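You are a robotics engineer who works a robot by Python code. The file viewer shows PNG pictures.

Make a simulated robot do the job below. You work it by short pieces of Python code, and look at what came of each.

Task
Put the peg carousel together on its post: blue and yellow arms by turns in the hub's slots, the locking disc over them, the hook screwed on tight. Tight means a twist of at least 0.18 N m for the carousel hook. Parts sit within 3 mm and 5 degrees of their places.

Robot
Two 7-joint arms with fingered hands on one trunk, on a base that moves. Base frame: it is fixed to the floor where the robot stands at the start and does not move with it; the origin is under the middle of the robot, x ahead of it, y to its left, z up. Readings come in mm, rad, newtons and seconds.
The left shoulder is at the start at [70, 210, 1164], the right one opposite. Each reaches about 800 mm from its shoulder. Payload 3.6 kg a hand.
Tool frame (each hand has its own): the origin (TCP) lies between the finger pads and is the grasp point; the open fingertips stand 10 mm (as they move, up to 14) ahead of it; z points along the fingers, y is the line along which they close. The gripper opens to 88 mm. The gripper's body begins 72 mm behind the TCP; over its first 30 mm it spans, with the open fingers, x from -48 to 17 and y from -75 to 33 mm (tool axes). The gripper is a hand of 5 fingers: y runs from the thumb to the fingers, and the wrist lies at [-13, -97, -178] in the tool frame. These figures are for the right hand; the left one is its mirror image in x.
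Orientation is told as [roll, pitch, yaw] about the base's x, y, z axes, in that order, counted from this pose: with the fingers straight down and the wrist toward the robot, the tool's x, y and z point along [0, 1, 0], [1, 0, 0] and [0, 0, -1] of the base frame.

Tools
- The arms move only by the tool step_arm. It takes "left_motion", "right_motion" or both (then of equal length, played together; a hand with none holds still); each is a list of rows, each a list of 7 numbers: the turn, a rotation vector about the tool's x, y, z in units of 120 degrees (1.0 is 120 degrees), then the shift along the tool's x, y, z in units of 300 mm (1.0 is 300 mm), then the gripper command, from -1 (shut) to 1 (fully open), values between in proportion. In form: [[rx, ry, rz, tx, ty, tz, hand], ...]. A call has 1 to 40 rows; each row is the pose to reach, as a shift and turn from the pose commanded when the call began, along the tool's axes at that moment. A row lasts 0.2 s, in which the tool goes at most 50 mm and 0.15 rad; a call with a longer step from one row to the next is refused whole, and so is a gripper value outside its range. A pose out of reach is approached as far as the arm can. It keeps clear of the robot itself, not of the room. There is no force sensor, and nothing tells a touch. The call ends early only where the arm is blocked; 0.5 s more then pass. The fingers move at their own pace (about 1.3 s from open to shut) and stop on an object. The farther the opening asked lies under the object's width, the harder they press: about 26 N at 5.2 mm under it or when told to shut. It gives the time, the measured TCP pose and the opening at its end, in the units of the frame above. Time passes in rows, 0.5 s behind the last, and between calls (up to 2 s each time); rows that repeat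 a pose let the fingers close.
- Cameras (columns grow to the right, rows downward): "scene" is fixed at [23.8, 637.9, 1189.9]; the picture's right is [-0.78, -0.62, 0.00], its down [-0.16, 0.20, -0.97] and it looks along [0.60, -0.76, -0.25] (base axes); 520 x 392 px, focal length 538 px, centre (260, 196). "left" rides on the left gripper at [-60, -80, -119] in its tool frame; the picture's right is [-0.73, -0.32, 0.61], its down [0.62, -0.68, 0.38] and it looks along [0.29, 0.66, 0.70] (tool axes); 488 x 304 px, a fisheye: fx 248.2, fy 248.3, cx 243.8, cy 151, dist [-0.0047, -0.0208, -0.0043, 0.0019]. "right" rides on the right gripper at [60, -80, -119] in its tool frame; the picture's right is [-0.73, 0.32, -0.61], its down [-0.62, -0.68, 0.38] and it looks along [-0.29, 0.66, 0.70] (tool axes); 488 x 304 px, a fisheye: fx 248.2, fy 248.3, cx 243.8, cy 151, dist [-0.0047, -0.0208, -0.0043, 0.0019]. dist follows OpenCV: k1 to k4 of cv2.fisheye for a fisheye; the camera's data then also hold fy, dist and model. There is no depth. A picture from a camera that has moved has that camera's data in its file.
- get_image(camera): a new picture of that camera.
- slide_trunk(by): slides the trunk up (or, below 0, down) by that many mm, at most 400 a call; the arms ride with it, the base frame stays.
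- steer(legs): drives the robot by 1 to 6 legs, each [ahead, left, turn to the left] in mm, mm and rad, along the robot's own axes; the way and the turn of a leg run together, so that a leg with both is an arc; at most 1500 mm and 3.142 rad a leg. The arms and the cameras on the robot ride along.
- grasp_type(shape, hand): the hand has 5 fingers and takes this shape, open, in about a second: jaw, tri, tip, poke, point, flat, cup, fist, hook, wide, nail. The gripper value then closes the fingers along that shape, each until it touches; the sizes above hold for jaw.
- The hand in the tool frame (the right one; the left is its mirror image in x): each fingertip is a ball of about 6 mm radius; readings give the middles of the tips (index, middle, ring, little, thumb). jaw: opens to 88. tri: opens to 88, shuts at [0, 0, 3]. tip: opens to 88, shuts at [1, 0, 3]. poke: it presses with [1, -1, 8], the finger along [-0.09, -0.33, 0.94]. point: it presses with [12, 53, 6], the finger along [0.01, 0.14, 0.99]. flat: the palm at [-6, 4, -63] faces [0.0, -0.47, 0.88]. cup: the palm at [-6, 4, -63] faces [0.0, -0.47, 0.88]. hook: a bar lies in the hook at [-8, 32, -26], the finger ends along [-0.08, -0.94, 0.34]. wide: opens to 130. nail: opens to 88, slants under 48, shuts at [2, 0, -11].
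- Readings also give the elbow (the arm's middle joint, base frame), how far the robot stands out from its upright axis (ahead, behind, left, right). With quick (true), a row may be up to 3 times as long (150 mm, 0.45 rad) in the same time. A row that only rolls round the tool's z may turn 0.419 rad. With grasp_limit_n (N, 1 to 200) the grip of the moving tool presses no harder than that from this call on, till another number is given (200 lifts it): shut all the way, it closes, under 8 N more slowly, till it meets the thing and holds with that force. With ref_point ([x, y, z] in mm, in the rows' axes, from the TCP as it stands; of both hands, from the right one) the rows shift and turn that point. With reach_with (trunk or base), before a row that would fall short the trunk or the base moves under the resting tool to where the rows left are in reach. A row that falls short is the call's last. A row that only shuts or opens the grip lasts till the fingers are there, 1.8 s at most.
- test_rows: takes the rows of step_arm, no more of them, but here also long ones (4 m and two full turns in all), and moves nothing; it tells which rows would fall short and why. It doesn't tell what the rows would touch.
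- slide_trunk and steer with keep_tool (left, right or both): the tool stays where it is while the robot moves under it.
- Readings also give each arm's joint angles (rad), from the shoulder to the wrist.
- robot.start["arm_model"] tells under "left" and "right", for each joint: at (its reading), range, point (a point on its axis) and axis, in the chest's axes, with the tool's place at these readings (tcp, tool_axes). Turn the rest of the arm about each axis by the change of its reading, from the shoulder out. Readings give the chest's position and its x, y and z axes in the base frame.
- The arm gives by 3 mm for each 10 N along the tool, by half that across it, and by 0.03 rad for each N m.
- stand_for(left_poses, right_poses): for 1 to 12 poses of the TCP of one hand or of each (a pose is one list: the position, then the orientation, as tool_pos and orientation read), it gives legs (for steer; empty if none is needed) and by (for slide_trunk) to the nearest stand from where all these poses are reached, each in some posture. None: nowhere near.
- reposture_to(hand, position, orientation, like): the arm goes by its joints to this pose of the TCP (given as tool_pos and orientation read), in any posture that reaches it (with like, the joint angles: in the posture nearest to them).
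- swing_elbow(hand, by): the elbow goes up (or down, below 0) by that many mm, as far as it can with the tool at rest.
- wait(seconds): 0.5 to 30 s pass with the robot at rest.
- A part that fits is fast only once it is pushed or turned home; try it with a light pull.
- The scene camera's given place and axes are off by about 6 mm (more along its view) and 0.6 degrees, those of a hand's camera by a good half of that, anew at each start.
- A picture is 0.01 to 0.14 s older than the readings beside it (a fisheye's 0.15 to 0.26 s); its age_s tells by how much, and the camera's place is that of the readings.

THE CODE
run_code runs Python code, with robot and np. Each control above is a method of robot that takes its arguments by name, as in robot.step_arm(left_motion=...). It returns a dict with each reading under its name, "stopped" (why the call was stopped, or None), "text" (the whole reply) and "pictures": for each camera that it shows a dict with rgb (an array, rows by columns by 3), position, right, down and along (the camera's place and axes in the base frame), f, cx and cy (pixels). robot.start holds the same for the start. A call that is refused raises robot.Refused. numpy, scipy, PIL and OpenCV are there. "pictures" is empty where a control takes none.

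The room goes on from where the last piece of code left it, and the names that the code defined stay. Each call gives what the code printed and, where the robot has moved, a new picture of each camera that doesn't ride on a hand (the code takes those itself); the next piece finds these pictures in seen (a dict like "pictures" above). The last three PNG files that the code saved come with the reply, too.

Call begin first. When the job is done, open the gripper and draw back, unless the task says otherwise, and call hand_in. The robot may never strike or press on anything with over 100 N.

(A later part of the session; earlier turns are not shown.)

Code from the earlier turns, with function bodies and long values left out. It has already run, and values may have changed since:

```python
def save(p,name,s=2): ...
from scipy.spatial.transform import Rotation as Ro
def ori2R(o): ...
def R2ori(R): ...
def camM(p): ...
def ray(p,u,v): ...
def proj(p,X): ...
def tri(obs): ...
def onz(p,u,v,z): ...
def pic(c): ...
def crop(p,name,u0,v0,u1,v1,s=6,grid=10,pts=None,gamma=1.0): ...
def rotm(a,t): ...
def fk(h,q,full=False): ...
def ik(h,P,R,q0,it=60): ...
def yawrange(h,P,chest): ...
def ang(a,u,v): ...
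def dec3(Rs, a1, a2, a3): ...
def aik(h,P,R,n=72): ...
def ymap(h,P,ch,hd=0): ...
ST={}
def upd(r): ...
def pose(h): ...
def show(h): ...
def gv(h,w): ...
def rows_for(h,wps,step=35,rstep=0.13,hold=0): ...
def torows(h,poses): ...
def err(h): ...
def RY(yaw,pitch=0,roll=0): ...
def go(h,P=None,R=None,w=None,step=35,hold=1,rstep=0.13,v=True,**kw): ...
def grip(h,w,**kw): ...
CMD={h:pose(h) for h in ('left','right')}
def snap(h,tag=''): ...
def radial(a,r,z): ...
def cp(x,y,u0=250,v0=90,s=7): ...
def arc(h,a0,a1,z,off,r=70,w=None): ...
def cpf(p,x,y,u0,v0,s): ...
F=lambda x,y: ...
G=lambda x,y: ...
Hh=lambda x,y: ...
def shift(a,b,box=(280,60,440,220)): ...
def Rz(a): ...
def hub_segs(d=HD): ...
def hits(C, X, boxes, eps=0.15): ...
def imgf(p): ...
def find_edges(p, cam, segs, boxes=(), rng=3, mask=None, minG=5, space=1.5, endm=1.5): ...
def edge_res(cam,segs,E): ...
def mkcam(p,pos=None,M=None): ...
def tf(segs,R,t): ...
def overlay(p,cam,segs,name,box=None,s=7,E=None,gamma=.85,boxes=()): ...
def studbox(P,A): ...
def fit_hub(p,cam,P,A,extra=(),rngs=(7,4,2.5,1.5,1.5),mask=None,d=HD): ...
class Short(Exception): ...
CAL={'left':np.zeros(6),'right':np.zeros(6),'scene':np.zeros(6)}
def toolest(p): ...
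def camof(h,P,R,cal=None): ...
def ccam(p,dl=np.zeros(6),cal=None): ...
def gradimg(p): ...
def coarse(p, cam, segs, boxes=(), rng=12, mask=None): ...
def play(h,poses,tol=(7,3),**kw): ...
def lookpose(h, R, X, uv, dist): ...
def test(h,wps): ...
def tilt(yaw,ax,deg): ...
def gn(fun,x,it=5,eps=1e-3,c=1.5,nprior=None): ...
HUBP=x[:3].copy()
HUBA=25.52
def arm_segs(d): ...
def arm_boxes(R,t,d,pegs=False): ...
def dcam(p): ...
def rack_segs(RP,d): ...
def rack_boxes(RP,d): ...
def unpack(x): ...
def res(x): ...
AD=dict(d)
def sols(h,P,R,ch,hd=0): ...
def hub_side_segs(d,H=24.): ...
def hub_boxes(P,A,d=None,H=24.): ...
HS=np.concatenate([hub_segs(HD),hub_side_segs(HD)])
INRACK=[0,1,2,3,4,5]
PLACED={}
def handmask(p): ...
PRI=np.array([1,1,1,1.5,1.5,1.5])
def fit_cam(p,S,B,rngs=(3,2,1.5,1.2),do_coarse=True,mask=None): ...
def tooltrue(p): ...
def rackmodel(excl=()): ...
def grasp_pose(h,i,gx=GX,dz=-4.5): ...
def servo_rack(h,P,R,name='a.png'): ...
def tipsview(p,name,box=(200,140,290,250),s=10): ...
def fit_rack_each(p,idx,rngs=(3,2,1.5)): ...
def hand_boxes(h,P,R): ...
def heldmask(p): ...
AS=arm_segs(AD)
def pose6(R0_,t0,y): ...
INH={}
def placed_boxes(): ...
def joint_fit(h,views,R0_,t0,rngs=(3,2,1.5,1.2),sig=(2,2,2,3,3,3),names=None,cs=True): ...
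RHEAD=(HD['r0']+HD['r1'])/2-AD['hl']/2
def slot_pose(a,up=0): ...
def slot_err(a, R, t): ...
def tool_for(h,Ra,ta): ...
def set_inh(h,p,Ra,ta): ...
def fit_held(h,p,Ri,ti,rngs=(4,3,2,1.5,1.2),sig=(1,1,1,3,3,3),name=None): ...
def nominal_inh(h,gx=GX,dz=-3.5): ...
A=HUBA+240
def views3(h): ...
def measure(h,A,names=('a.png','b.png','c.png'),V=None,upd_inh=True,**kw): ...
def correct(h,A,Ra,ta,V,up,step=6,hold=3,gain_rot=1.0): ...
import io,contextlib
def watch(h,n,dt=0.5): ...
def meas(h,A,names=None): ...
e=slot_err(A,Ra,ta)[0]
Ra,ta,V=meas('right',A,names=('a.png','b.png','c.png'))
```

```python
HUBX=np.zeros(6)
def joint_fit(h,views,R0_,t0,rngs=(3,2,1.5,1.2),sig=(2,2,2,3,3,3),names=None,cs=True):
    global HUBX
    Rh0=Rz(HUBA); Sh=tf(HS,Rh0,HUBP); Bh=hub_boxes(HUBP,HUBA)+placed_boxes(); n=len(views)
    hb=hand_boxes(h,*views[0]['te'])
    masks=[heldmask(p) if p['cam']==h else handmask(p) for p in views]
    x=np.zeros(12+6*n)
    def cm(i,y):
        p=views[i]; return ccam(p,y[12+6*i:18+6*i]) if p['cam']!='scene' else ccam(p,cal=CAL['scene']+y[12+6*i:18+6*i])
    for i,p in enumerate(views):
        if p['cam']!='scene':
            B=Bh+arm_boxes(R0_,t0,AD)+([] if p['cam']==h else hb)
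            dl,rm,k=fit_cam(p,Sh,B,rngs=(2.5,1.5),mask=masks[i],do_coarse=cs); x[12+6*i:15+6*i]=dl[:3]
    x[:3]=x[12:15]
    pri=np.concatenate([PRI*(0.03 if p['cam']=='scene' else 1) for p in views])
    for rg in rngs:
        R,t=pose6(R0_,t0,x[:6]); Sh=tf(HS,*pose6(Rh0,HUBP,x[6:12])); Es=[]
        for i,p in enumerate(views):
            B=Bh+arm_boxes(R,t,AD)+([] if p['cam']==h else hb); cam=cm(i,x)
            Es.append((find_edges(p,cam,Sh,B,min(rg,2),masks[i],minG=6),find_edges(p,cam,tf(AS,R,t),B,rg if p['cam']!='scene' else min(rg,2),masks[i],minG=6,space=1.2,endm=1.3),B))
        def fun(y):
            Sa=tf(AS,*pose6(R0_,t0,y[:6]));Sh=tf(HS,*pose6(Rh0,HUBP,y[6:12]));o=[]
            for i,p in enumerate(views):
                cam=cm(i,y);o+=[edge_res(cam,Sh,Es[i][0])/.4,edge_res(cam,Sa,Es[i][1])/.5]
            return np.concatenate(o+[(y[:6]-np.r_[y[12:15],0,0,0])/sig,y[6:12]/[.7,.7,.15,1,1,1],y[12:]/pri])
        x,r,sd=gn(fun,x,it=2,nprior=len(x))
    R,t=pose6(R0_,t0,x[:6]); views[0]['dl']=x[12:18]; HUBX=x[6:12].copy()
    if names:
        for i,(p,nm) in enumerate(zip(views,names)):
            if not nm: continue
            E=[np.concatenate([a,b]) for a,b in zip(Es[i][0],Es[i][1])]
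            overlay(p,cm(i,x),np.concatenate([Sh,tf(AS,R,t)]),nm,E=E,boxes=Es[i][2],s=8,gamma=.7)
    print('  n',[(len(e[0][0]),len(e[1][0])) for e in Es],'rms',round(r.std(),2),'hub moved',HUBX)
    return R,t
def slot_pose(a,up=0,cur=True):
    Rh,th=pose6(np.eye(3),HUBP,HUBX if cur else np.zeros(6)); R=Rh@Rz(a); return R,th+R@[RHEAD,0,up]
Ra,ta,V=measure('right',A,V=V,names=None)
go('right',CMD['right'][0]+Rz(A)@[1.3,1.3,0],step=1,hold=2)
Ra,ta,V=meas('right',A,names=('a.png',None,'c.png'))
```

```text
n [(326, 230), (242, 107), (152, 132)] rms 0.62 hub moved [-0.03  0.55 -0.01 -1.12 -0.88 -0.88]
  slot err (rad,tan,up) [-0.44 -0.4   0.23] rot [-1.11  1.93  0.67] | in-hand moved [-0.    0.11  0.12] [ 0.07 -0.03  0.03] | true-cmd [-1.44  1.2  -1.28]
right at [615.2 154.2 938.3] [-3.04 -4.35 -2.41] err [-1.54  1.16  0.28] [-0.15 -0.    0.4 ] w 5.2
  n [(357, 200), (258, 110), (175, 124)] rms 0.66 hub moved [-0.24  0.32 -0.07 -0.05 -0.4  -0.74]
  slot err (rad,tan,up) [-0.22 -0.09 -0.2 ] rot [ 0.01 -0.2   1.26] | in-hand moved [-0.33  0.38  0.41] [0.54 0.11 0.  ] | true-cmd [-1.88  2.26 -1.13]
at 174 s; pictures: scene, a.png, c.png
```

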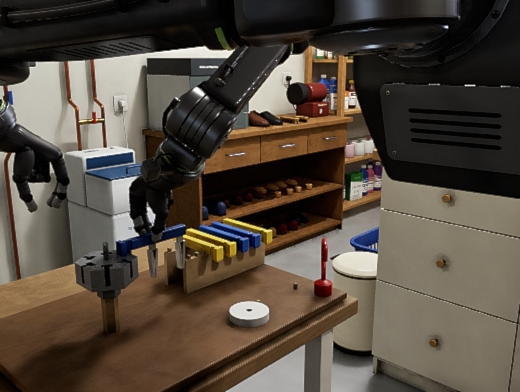

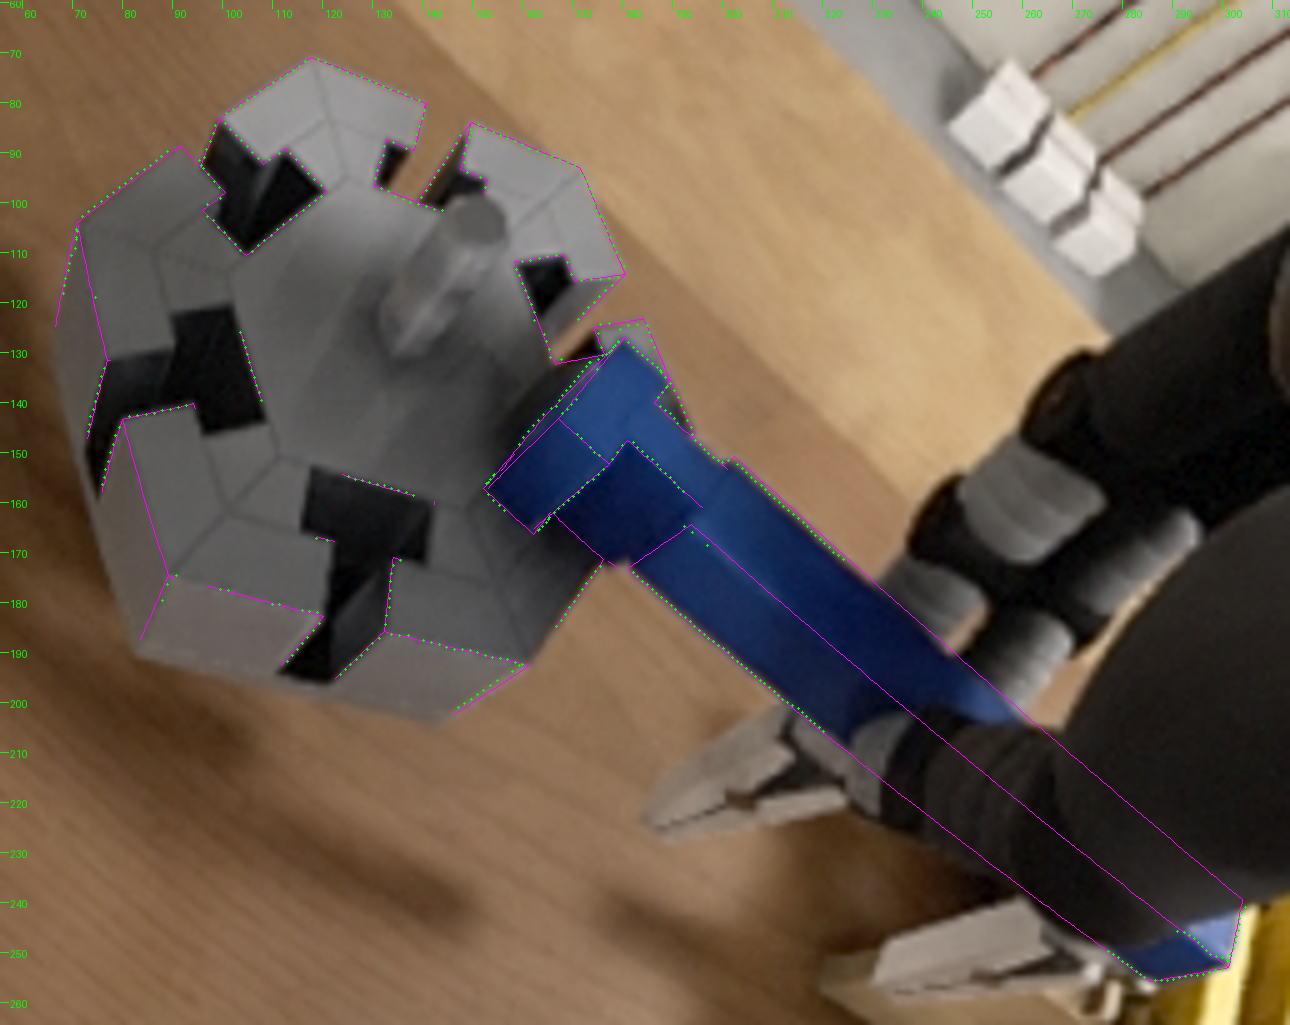

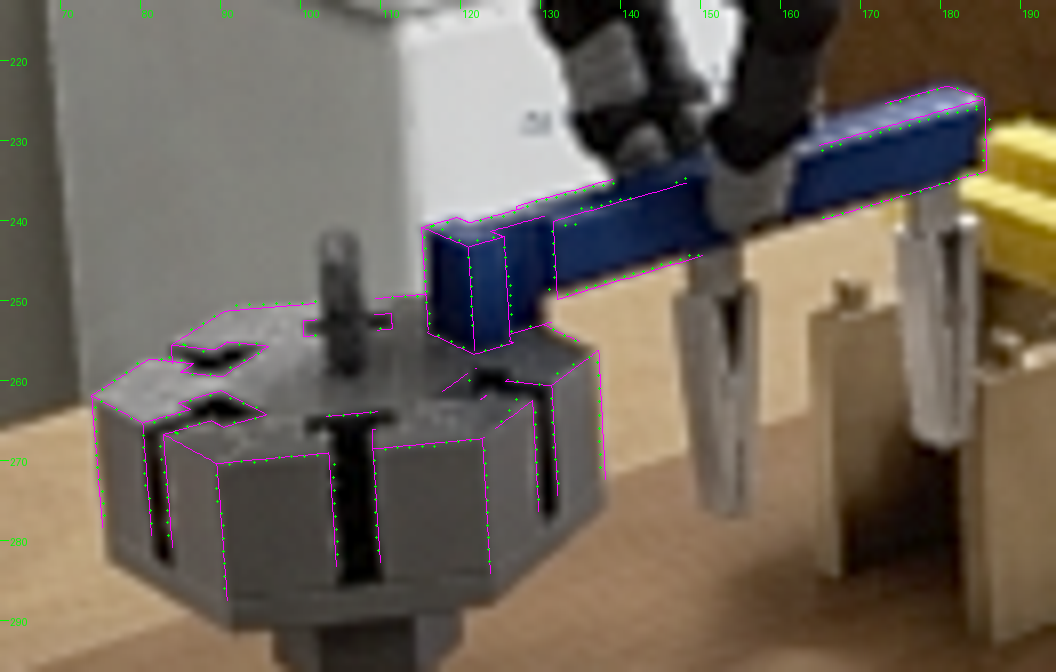

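```python
_hb0=hub_boxes
def hub_boxes(P,A,d=None,H=24.):
    return [(R,t,lo,(hi[0],hi[1],hi[2]-0.9 if hi[2]==0 else hi[2])) for R,t,lo,hi in _hb0(P,A,d,H)]
go('right',CMD['right'][0]+Rz(A)@[0.4,0.2,-3],step=1.5,hold=1)
Ra,ta,V=meas('right',A,names=('a.png',None,'c.png'))
```

```text
right at [614.4 154.3 932.8] [-3.04 -4.35 -2.41] err [-2.5   1.67 -2.22] [-0.15 -0.    0.4 ] w 5.1
  n [(436, 198), (295, 104), (161, 90)] rms 0.61 hub moved [-0.69 -0.58  0.06  0.68 -1.45 -0.57]
  slot err (rad,tan,up) [ 0.3   0.08 -5.06] rot [-2.14 -1.65  2.42] | in-hand moved [ 0.01 -0.44 -0.72] [ 0.06  0.39 -0.26] | true-cmd [-0.78  1.76 -2.71]
at 176 s; pictures: scene, a.png, c.png
```

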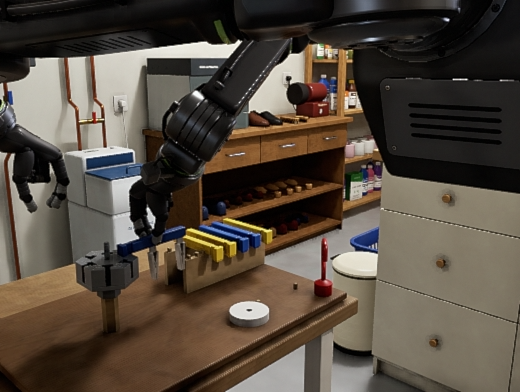

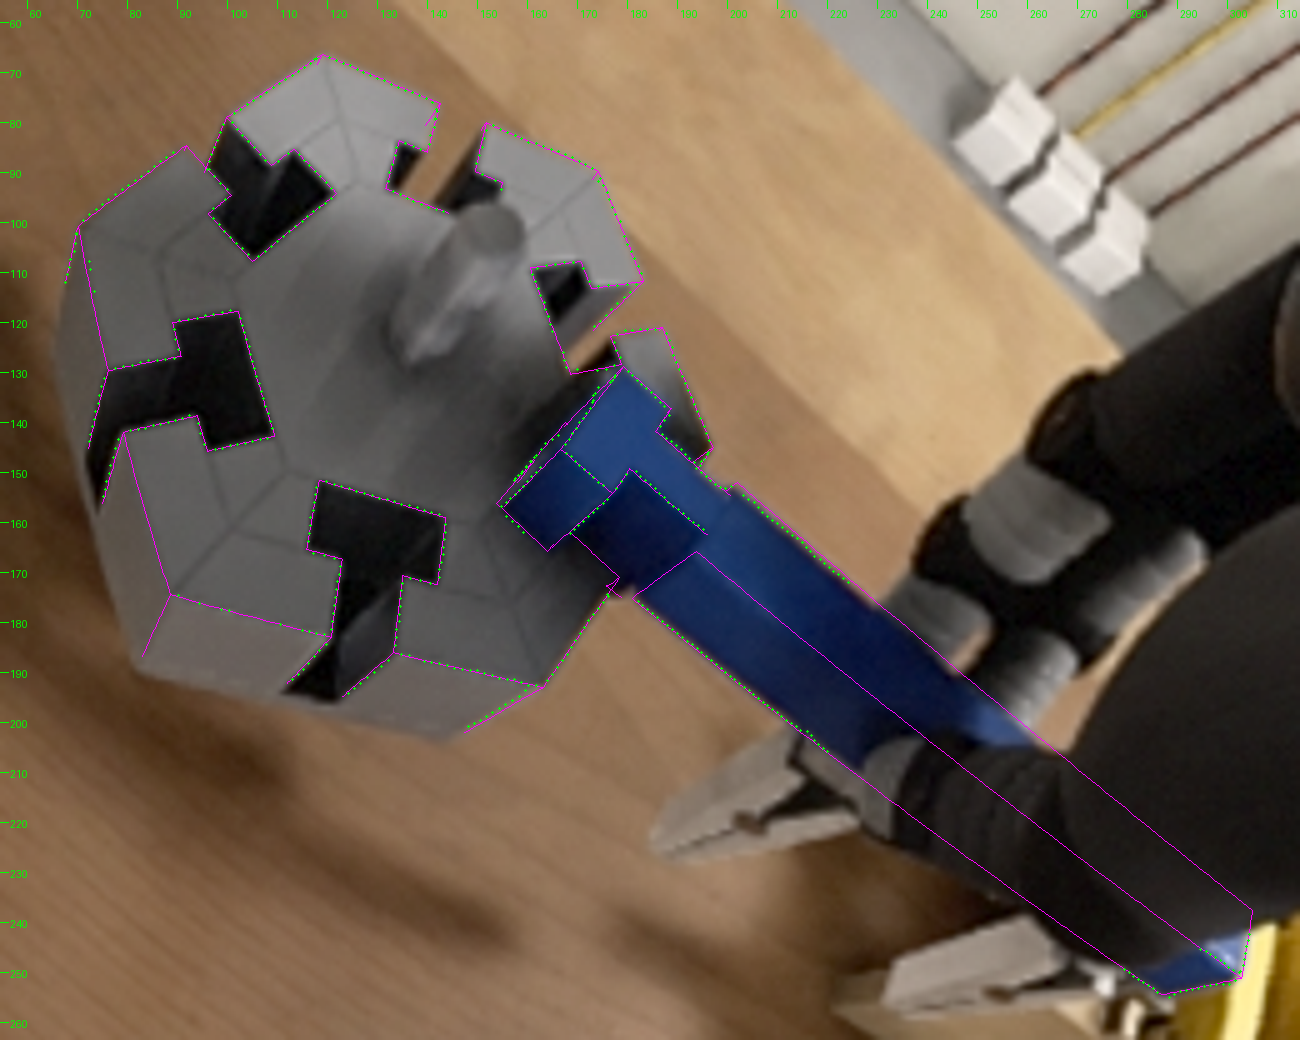

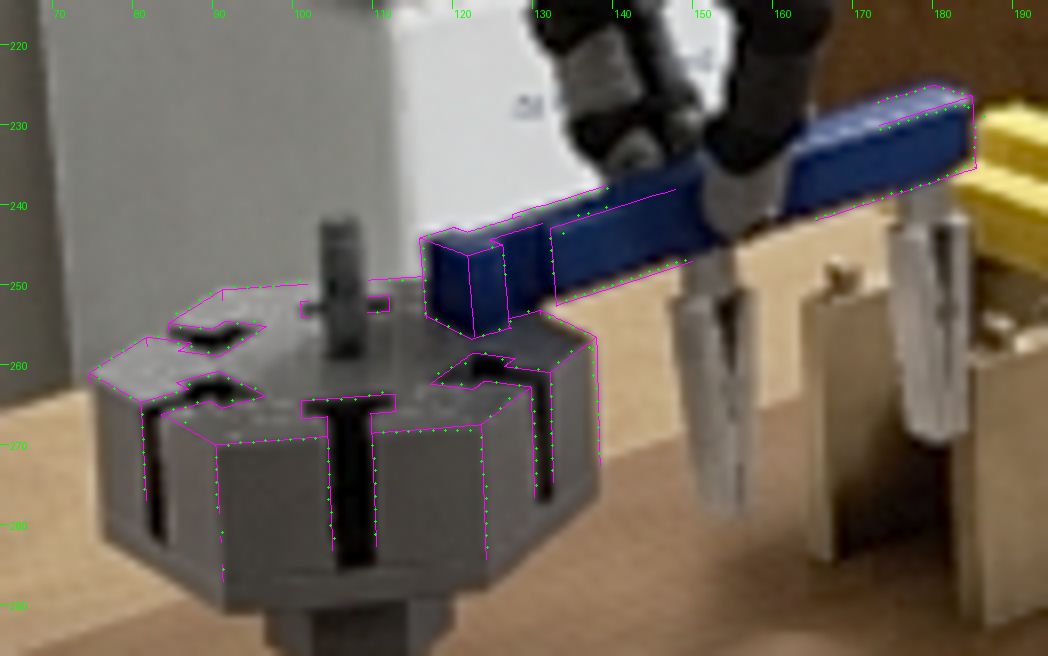

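```python
def correct(h,A,Ra,ta,V,up,step=6,hold=3,gain_rot=1.0,cur=False):
    Pt,Rt=tooltrue(V[0]); Ri,ti=Rt.T@Ra,Rt.T@(ta-Pt)
    Rs,ts=slot_pose(A,AD['hh']+up,cur)
    if gain_rot<1:
        rv=Ro.from_matrix(Rs.T@Ra).as_rotvec()*(1-gain_rot); Rn=Rs@Ro.from_rotvec(rv).as_matrix(); hb=np.array([AD['hl']/2,0,-AD['hh']])
        ts=ts+Rs@hb-Rn@hb; Rs=Rn
    Rn=Rs@Ri.T; Pn=ts-Rn@ti
    Pc,Rc=V[0]['cmd']
    return go(h,Pc+Pn-Pt,Rn@Rt.T@Rc,step=step,hold=hold)
for up in (-10,-15):
    correct('right',A,Ra,ta,V,up,step=2,hold=1,gain_rot=.7);Ra,ta,V=meas('right',A,names=('a.png',None,'c.png'))
    if slot_err(A,Ra,ta)[0][2]>up+2.5: print('stuck');break
```

```text
right at [615.1 154.1 928.6] [-2.46 -4.87 -3.84] err [-1.25  0.76 -1.2 ] [-0.18  0.02  0.3 ] w 5.1
  n [(470, 194), (296, 87), (152, 80)] rms 0.63 hub moved [-0.57 -0.65  0.03  0.72 -1.41 -0.63]
  slot err (rad,tan,up) [ 0.51  0.03 -9.76] rot [-1.78 -1.39  1.46] | in-hand moved [-0.06 -0.35 -0.57] [ 0.01  0.34 -0.22] | true-cmd [-1.13  0.91 -2.5 ]
right at [615.1 153.2 924.1] [-2.23 -5.21 -4.35] err [-1.26 -1.09 -0.43] [-0.35 -0.01  0.38] w 5.1
  n [(500, 168), (317, 74), (183, 73)] rms 0.65 hub moved [-0.1  -0.22 -0.01  0.29 -0.45 -0.26]
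  slot err (rad,tan,up) [  0.49   0.24 -14.82] rot [-0.43 -1.34  0.54] | in-hand moved [-0.11 -0.46 -0.68] [-0.29  0.47 -0.29] | true-cmd [-0.91  0.43 -1.6 ]
at 178 s; pictures: scene, a.png, c.png
```

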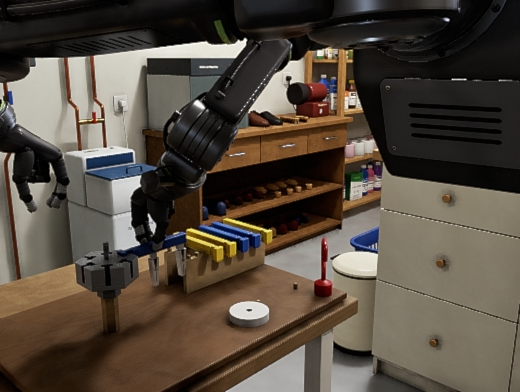

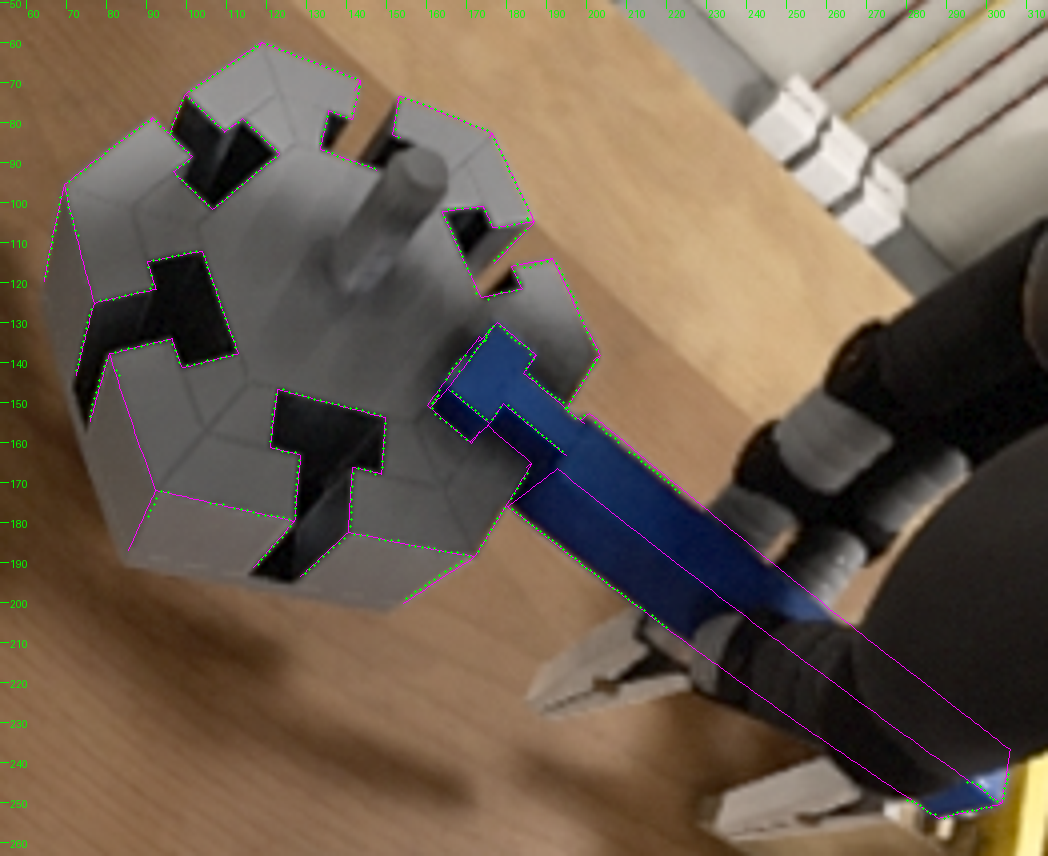

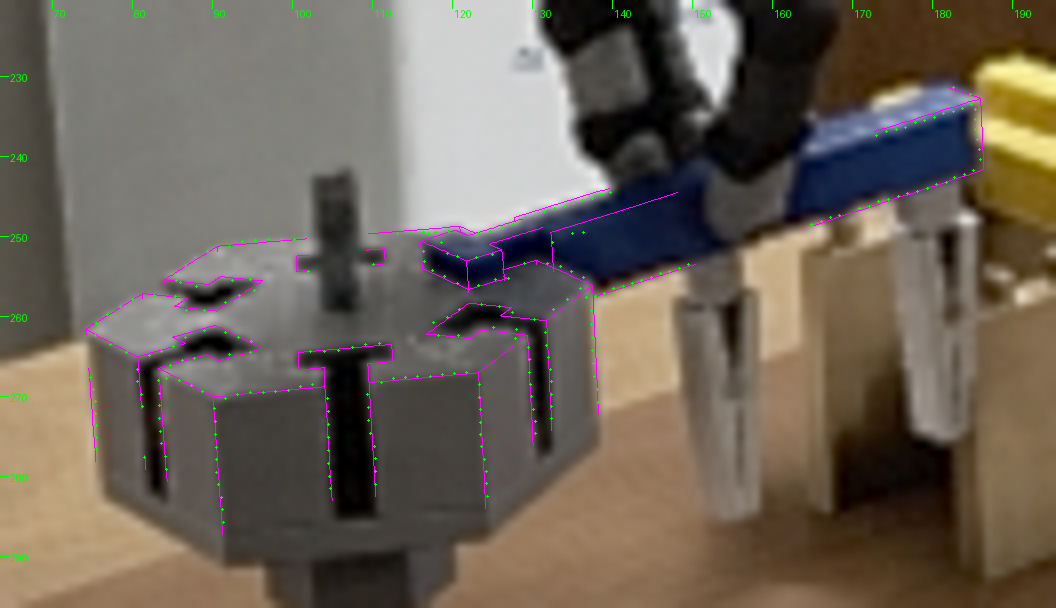

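```python
for up in (-19.8,-22):
    correct('right',A,Ra,ta,V,up,step=2,hold=2,gain_rot=.7);Ra,ta,V=meas('right',A,names=('a.png',None,'c.png'))
```

```text
right at [614.5 155.5 917.8] [-1.49 -5.21 -4.58] err [-1.56  0.76 -1.28] [-0.32 -0.02  0.42] w 5.1
  n [(545, 175), (327, 52), (178, 75)] rms 0.66 hub moved [-0.02 -0.06 -0.01  0.09 -0.11 -1.72]
  slot err (rad,tan,up) [  0.22   1.56 -20.18] rot [ 3.83 -0.84  1.45] | in-hand moved [ 0.1  -0.09 -0.09] [-0.44  0.1  -0.02] | true-cmd [-1.27  0.01 -1.4 ]
right at [615.5 153.9 916.4] [-0.97 -2.46 -4.7 ] err [-0.7  -0.94 -0.47] [-0.35 -0.01  0.15] w 5.1
  n [(537, 142), (326, 44), (179, 79)] rms 0.63 hub moved [-0.04 -0.07 -0.06  0.07  0.2  -1.15]
  slot err (rad,tan,up) [ -0.13   0.69 -21.06] rot [0.17 0.35 0.5 ] | in-hand moved [ 0.05 -0.83 -1.38] [-0.26  0.91 -0.47] | true-cmd [-1.43  0.   -1.21]
at 180 s; pictures: scene, a.png, c.png
```

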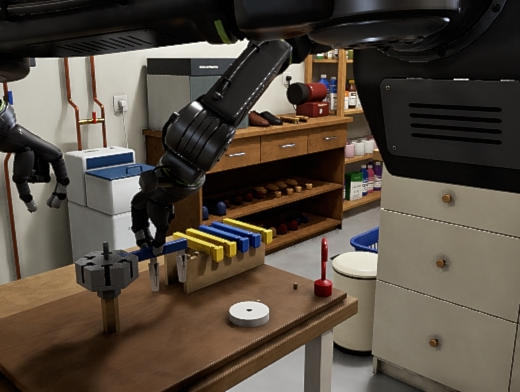

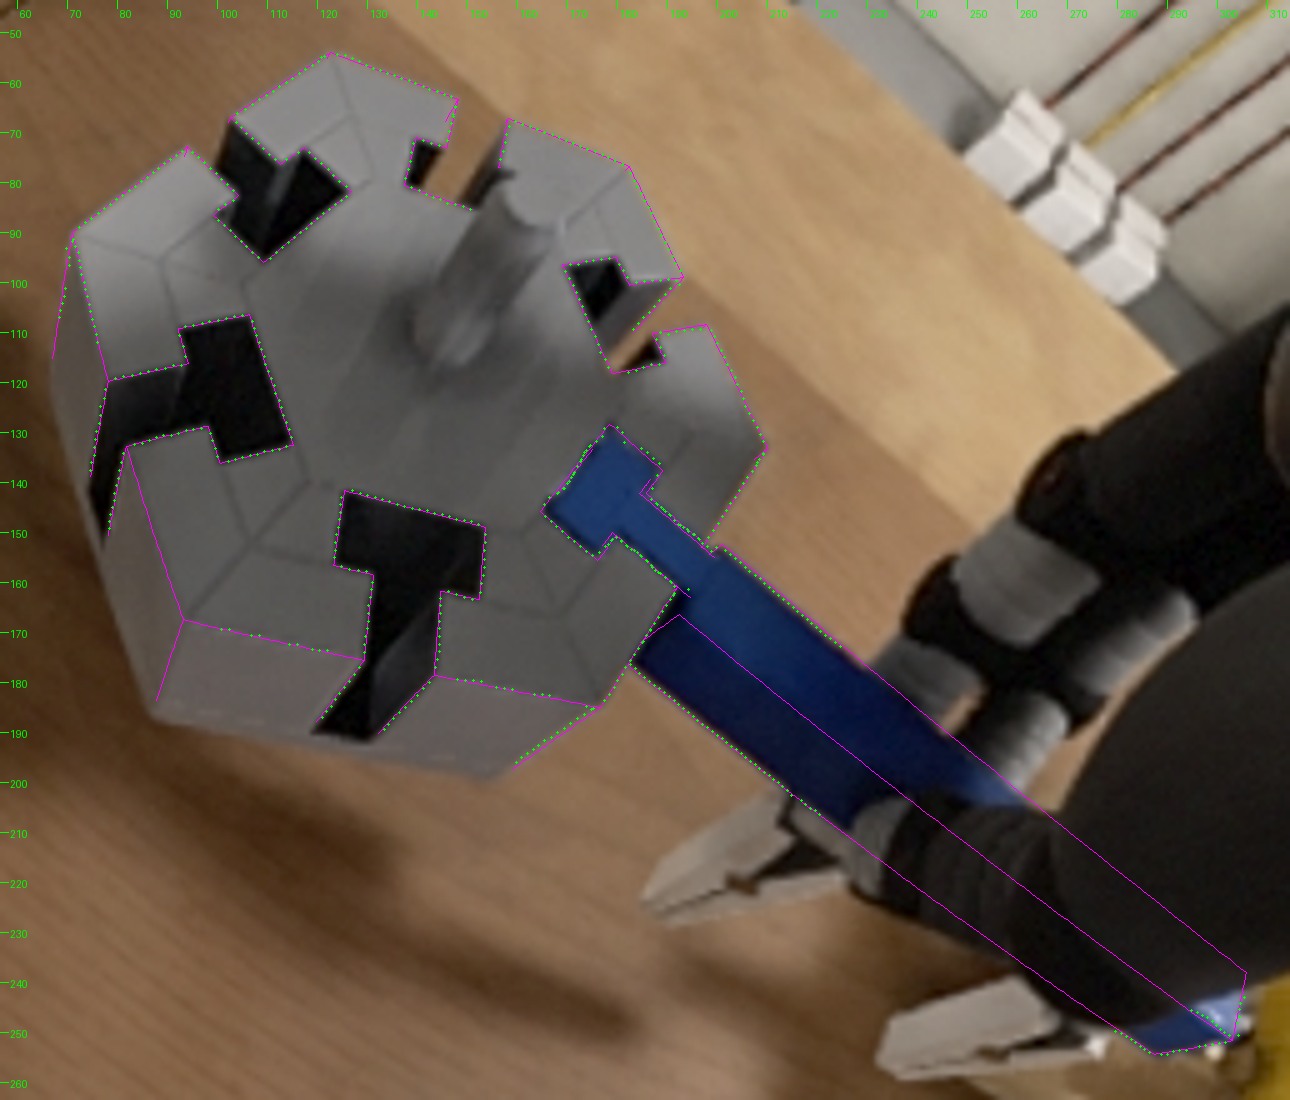

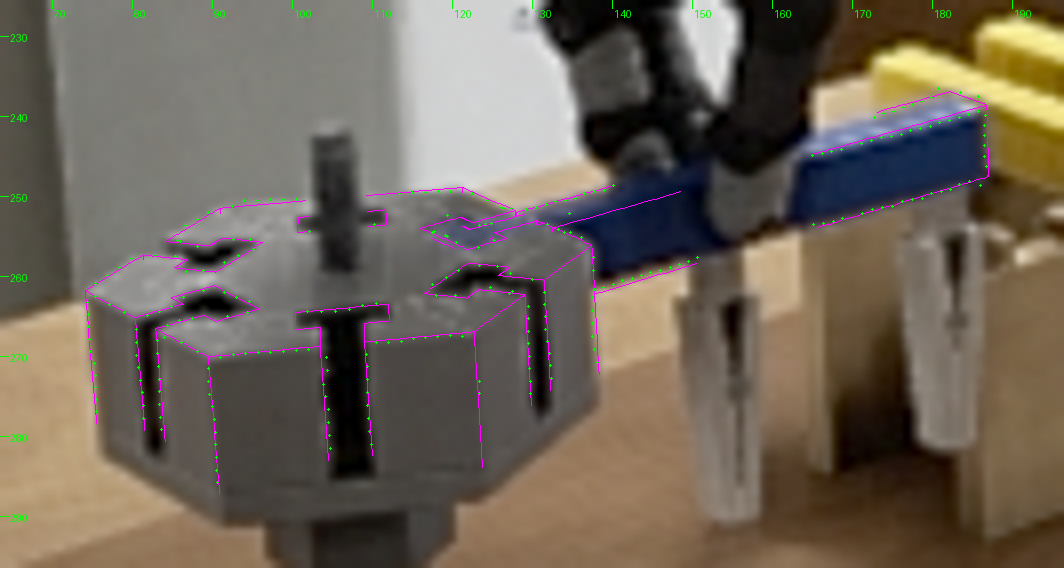

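```python
grip('right',26)
go('right',CMD['right'][0]+[0,0,40],step=8,hold=2)
def check_placed(h,A,names=('a.png','b.png','c.png')):
    V=views3(h);V[0]['te']=toolest(V[0])
    R,t=joint_fit(h,V,*slot_pose(A,0),names=names,sig=(1,1,1,2,2,2));print('placed',A,*slot_err(A,R,t));return R,t
PLACED[A]=check_placed('right',A)
```

```text
right at [615.4 154.2 916.3] [-1.03 -2.46 -4.7 ] err [-0.8  -0.64 -0.57] [-0.4  -0.01  0.15] w 27.0
right at [614.1 154.  955.9] [-1.03 -2.46 -4.7 ] err [-2.1  -0.84 -0.97] [-0.4  -0.01  0.15] w 27.0
  n [(401, 255), (310, 103), (152, 141)] rms 0.61 hub moved [-0.1  -1.06  0.1   1.35 -0.14 -0.93]
placed 265.52 [ -0.98   0.09 -20.09] [-0.2   1.85 -0.12]
at 184 s; pictures: scene, a.png, b.png, c.png
```

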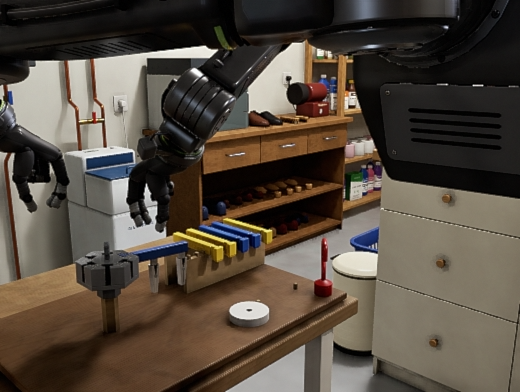

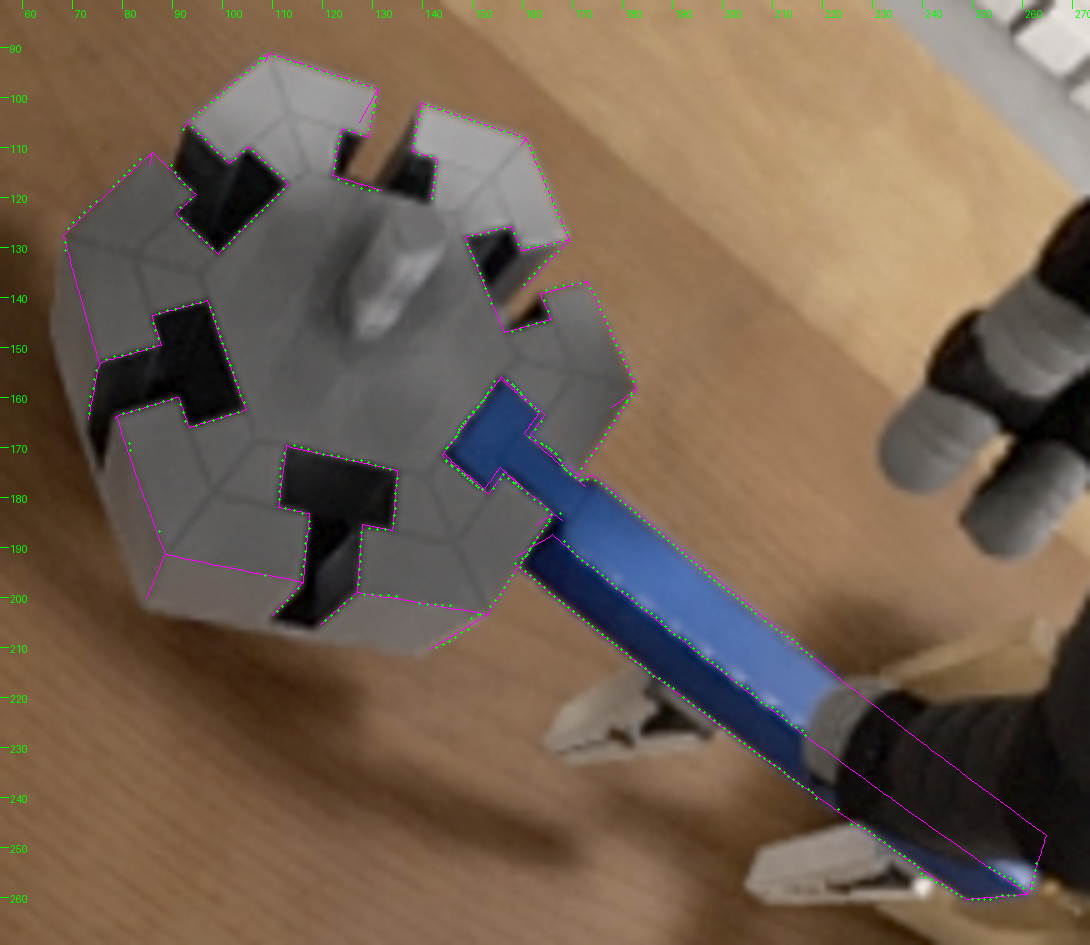

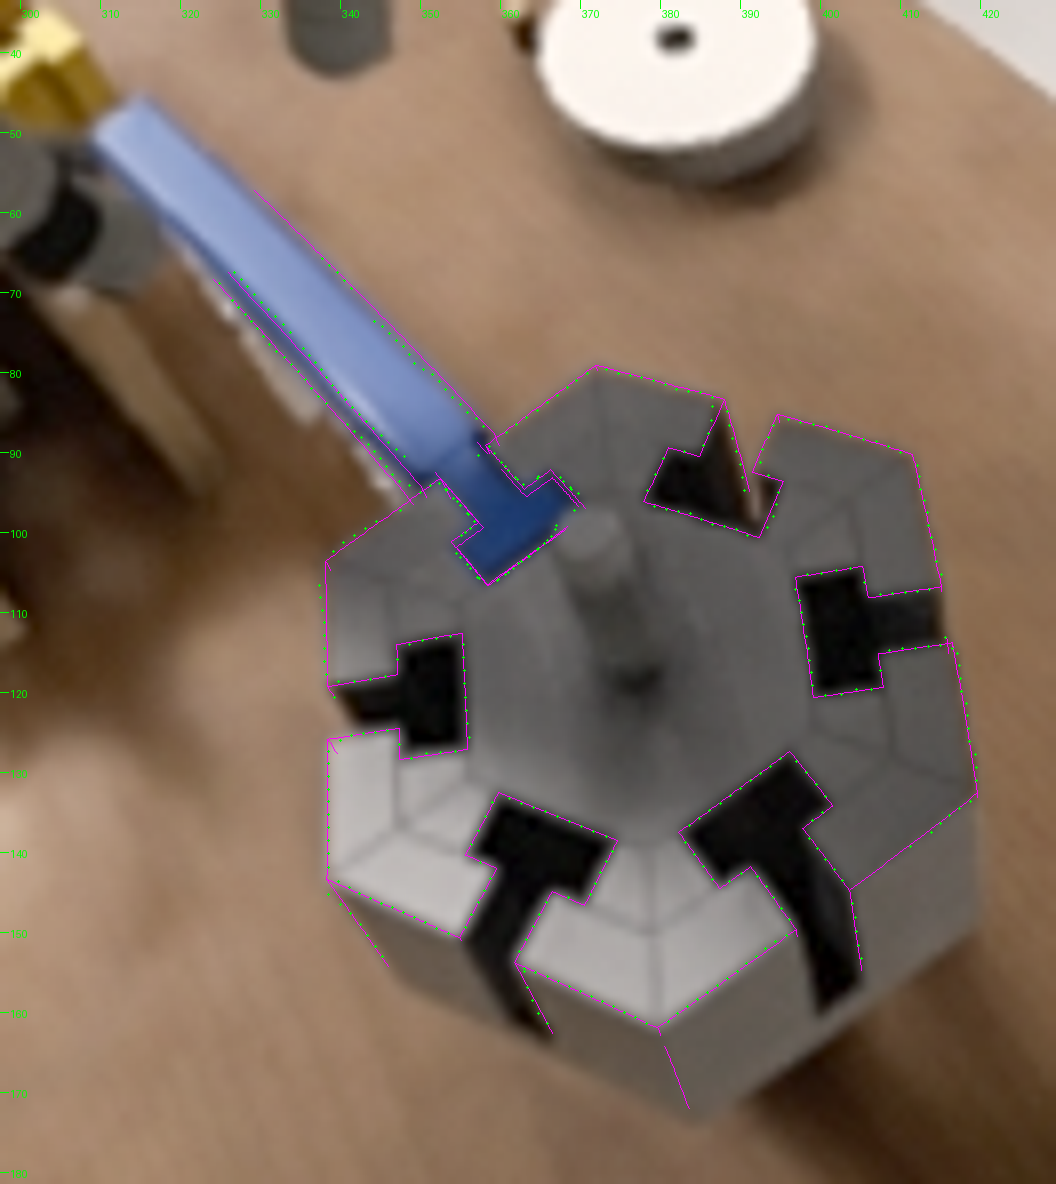

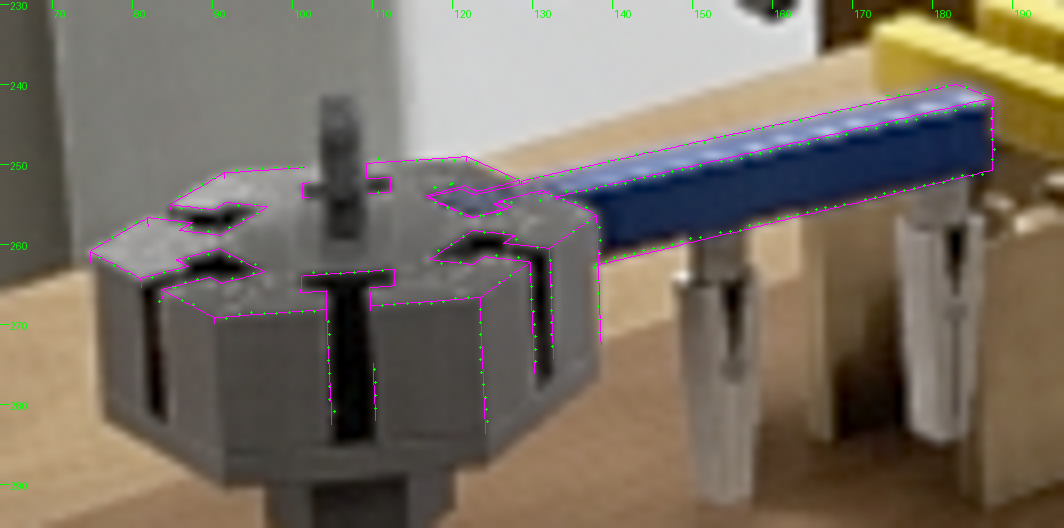

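```python
GX=48.
def approach(h,i,w=17):
    P,R=grasp_pose(h,i,GX,-3.0)
    go(h,[CMD[h][0][0],CMD[h][0][1],max(1000,CMD[h][0][2])],v=False,hold=0)
    go(h,np.r_[P[:2],1000],R,w=w,v=False,hold=0)
    go(h,P+[0,0,18],R,step=20,hold=3)
    p=snap(h,'servo');idx=[k for k in INRACK if abs(k-i)<=3]
    S,B=rackmodel();fit_cam(p,S,B);x,qs,E=fit_rack_each(p,idx);p['dl']=x[:6];Pt,Rt=tooltrue(p)
    print('rack shifts',x[6:].reshape(-1,3)[idx.index(i)],'true-cmd',Pt-CMD[h][0])
    q=qs[idx.index(i)]; P=q[:3]+Rz(q[3])@[GX,0,-3.0]; off=Pt-CMD[h][0]
    go(h,P+[0,0,15]-off,v=False);go(h,P-off,step=5,hold=3)
    p=snap(h,'servo');x,qs,E=fit_rack_each(p,idx);p['dl']=x[:6];Pt,Rt=tooltrue(p);q=qs[idx.index(i)]
    e=Rz(q[3]).T@(Pt-q[:3]);print('tcp in arm frame',e,'tips',p['tips'][[0,1,4]].tolist())
    overlay(p,ccam(p,x[:6]),rack_segs(qs,AD),'a.png',E=E,boxes=rack_boxes(qs,AD),s=5)
    if abs(e[1])>0.6 or abs(e[2]+3)>0.8: go(h,CMD[h][0]+Rz(q[3])@[0,-e[1],np.clip(-3-e[2],-1.5,1.5)],v=False)
    return e
def take(h,i,gx):
    grip(h,0,grasp_limit_n=6,v=False);grip(h,0,grasp_limit_n=200)
    go(h,CMD[h][0]+[0,0,15],step=4,hold=0,v=False);go(h,np.r_[CMD[h][0][:2],1020],step=15,hold=2)
    p=snap(h,'held');INH[h]=fit_held(h,p,*nominal_inh(h,gx,-3),rngs=(5,4,3,2,1.5),sig=(1,2,1,3,2,3),name='b.png');INRACK.remove(i)
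    print(np.array(ST[h+'_fingertips'])[[0,1,4]].tolist())
go('left',[700,330,1020],RY(-60),v=False)
go('left',HUBP+[10,135,50],RY(-4.5));show('left')
e=approach('right',1)
```

```text
left at [630.6 364.  971.6] [-0.4   0.17 -4.47] err [-1.04  0.05  1.09] [-0.39  0.2   0.03] w 20.4
left [630.6 364.  971.6] [-0.4   0.17 -4.47] w 20.4 q [ 1.75  1.12 -2.07  2.04  0.86 -0.87  1.16] el [ 344.8  583.  1244.2] chest [121.9, 110.5, 1235.9]
right at [641.   30.7 904.2] [ 0.11 -0.11 85.66] err [-0.04 -0.27 -0.08] [0.12 0.11 0.07] w 15.6
rack shifts [ 0.03 -0.49 -0.14] true-cmd [ 0.16  0.04 -1.3 ]
right at [640.2  29.6 887. ] [ 0.11  0.   85.66] err [-0.66 -0.73 -0.58] [0.01 0.11 0.07] w 18.7
tcp in arm frame [47.32 -0.28 -3.26] tips [[6.7, 14.0, 3.8], [-7.9, 14.7, 3.9], [-0.2, -14.6, 2.5]]
at 196 s; pictures: scene, a.png
```

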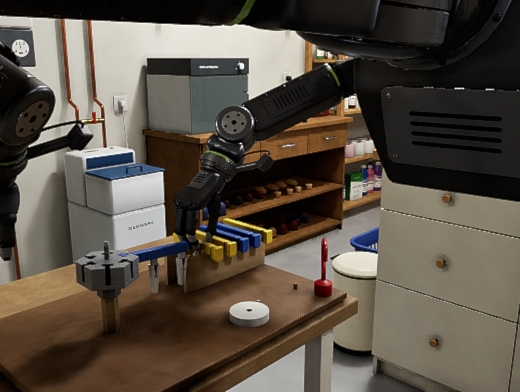

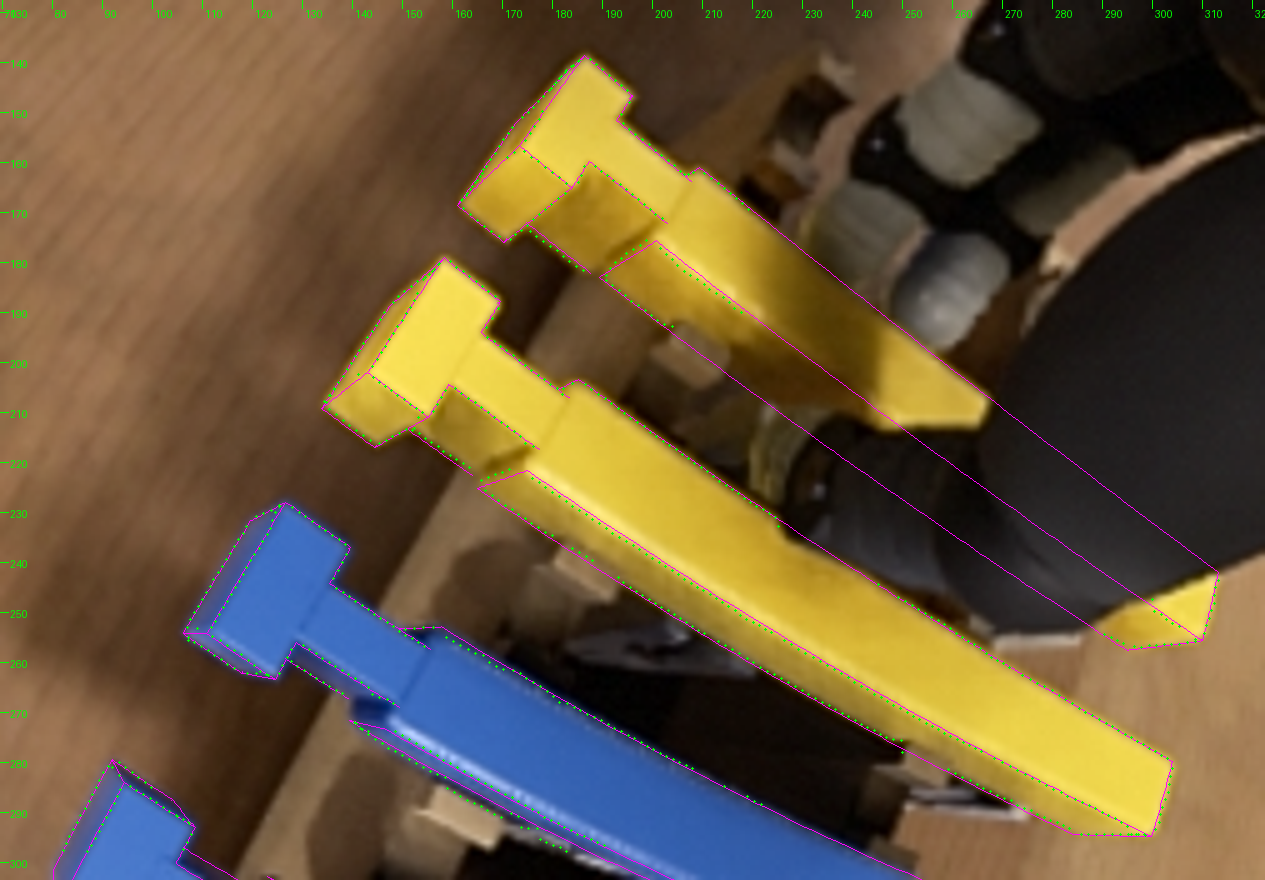

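```python
take('right',1,e[0])
A=HUBA+300
def carry(h,A,up=14):
    P,R=tool_for(h,*slot_pose(A,AD['hh']+up));print('target',P,np.degrees(R2ori(R)))
    go(h,[P[0],P[1],1020],R,v=False,hold=0)
    go(h,P,R,step=15,hold=2);show(h)
carry('right',A)
Ra,ta,V=meas('right',A,names=('a.png','b.png','c.png'))
```

```text
right at [640.   29.9 886.7] [ 0.11 -0.11 85.66] err [-0.86 -0.43 -0.88] [0.12 0.11 0.07] w 6.8
right at [ 641.1   29.7 1017.9] [ 0.11 -0.11 85.66] err [ 0.24 -0.63 -2.1 ] [0.12 0.11 0.07] w 5.6
  held: change [-0.69  5.19  1.89  6.95 -1.98  4.31] sd [0.05 0.21 0.3  0.33 0.14 0.11] n 291 rms 0.84
[[4.8, 10.0, 2.3], [-8.4, 9.3, 3.3], [0.4, -9.7, 1.9]]
target [675.15 187.28 950.47] [ 2.3  -8.25 58.73]
right at [676.1 187.9 948.2] [ 2.35 -8.37 59.01] err [ 0.95  0.62 -2.27] [ 0.12 -0.02  0.29] w 5.5
right [676.1 187.9 948.2] [ 2.35 -8.37 59.01] w 5.5 q [ 1.65  0.23 -2.14  1.43  1.59 -0.25  0.25] el [ 492.4 -145.5 1253.5] chest [120.7, 110.3, 1243.6]
  n [(416, 254), (328, 127), (152, 53)] rms 0.71 hub moved [-0.12 -1.14 -0.03  1.62  0.01 -0.56]
  slot err (rad,tan,up) [ 0.51 -2.67 13.8 ] rot [1.55 0.72 3.93] | in-hand moved [ 0.18 -0.95 -1.32] [-0.7   0.54 -0.47] | true-cmd [ 0.39  0.76 -1.56]
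at 205 s; pictures: scene, a.png, b.png, c.png
```

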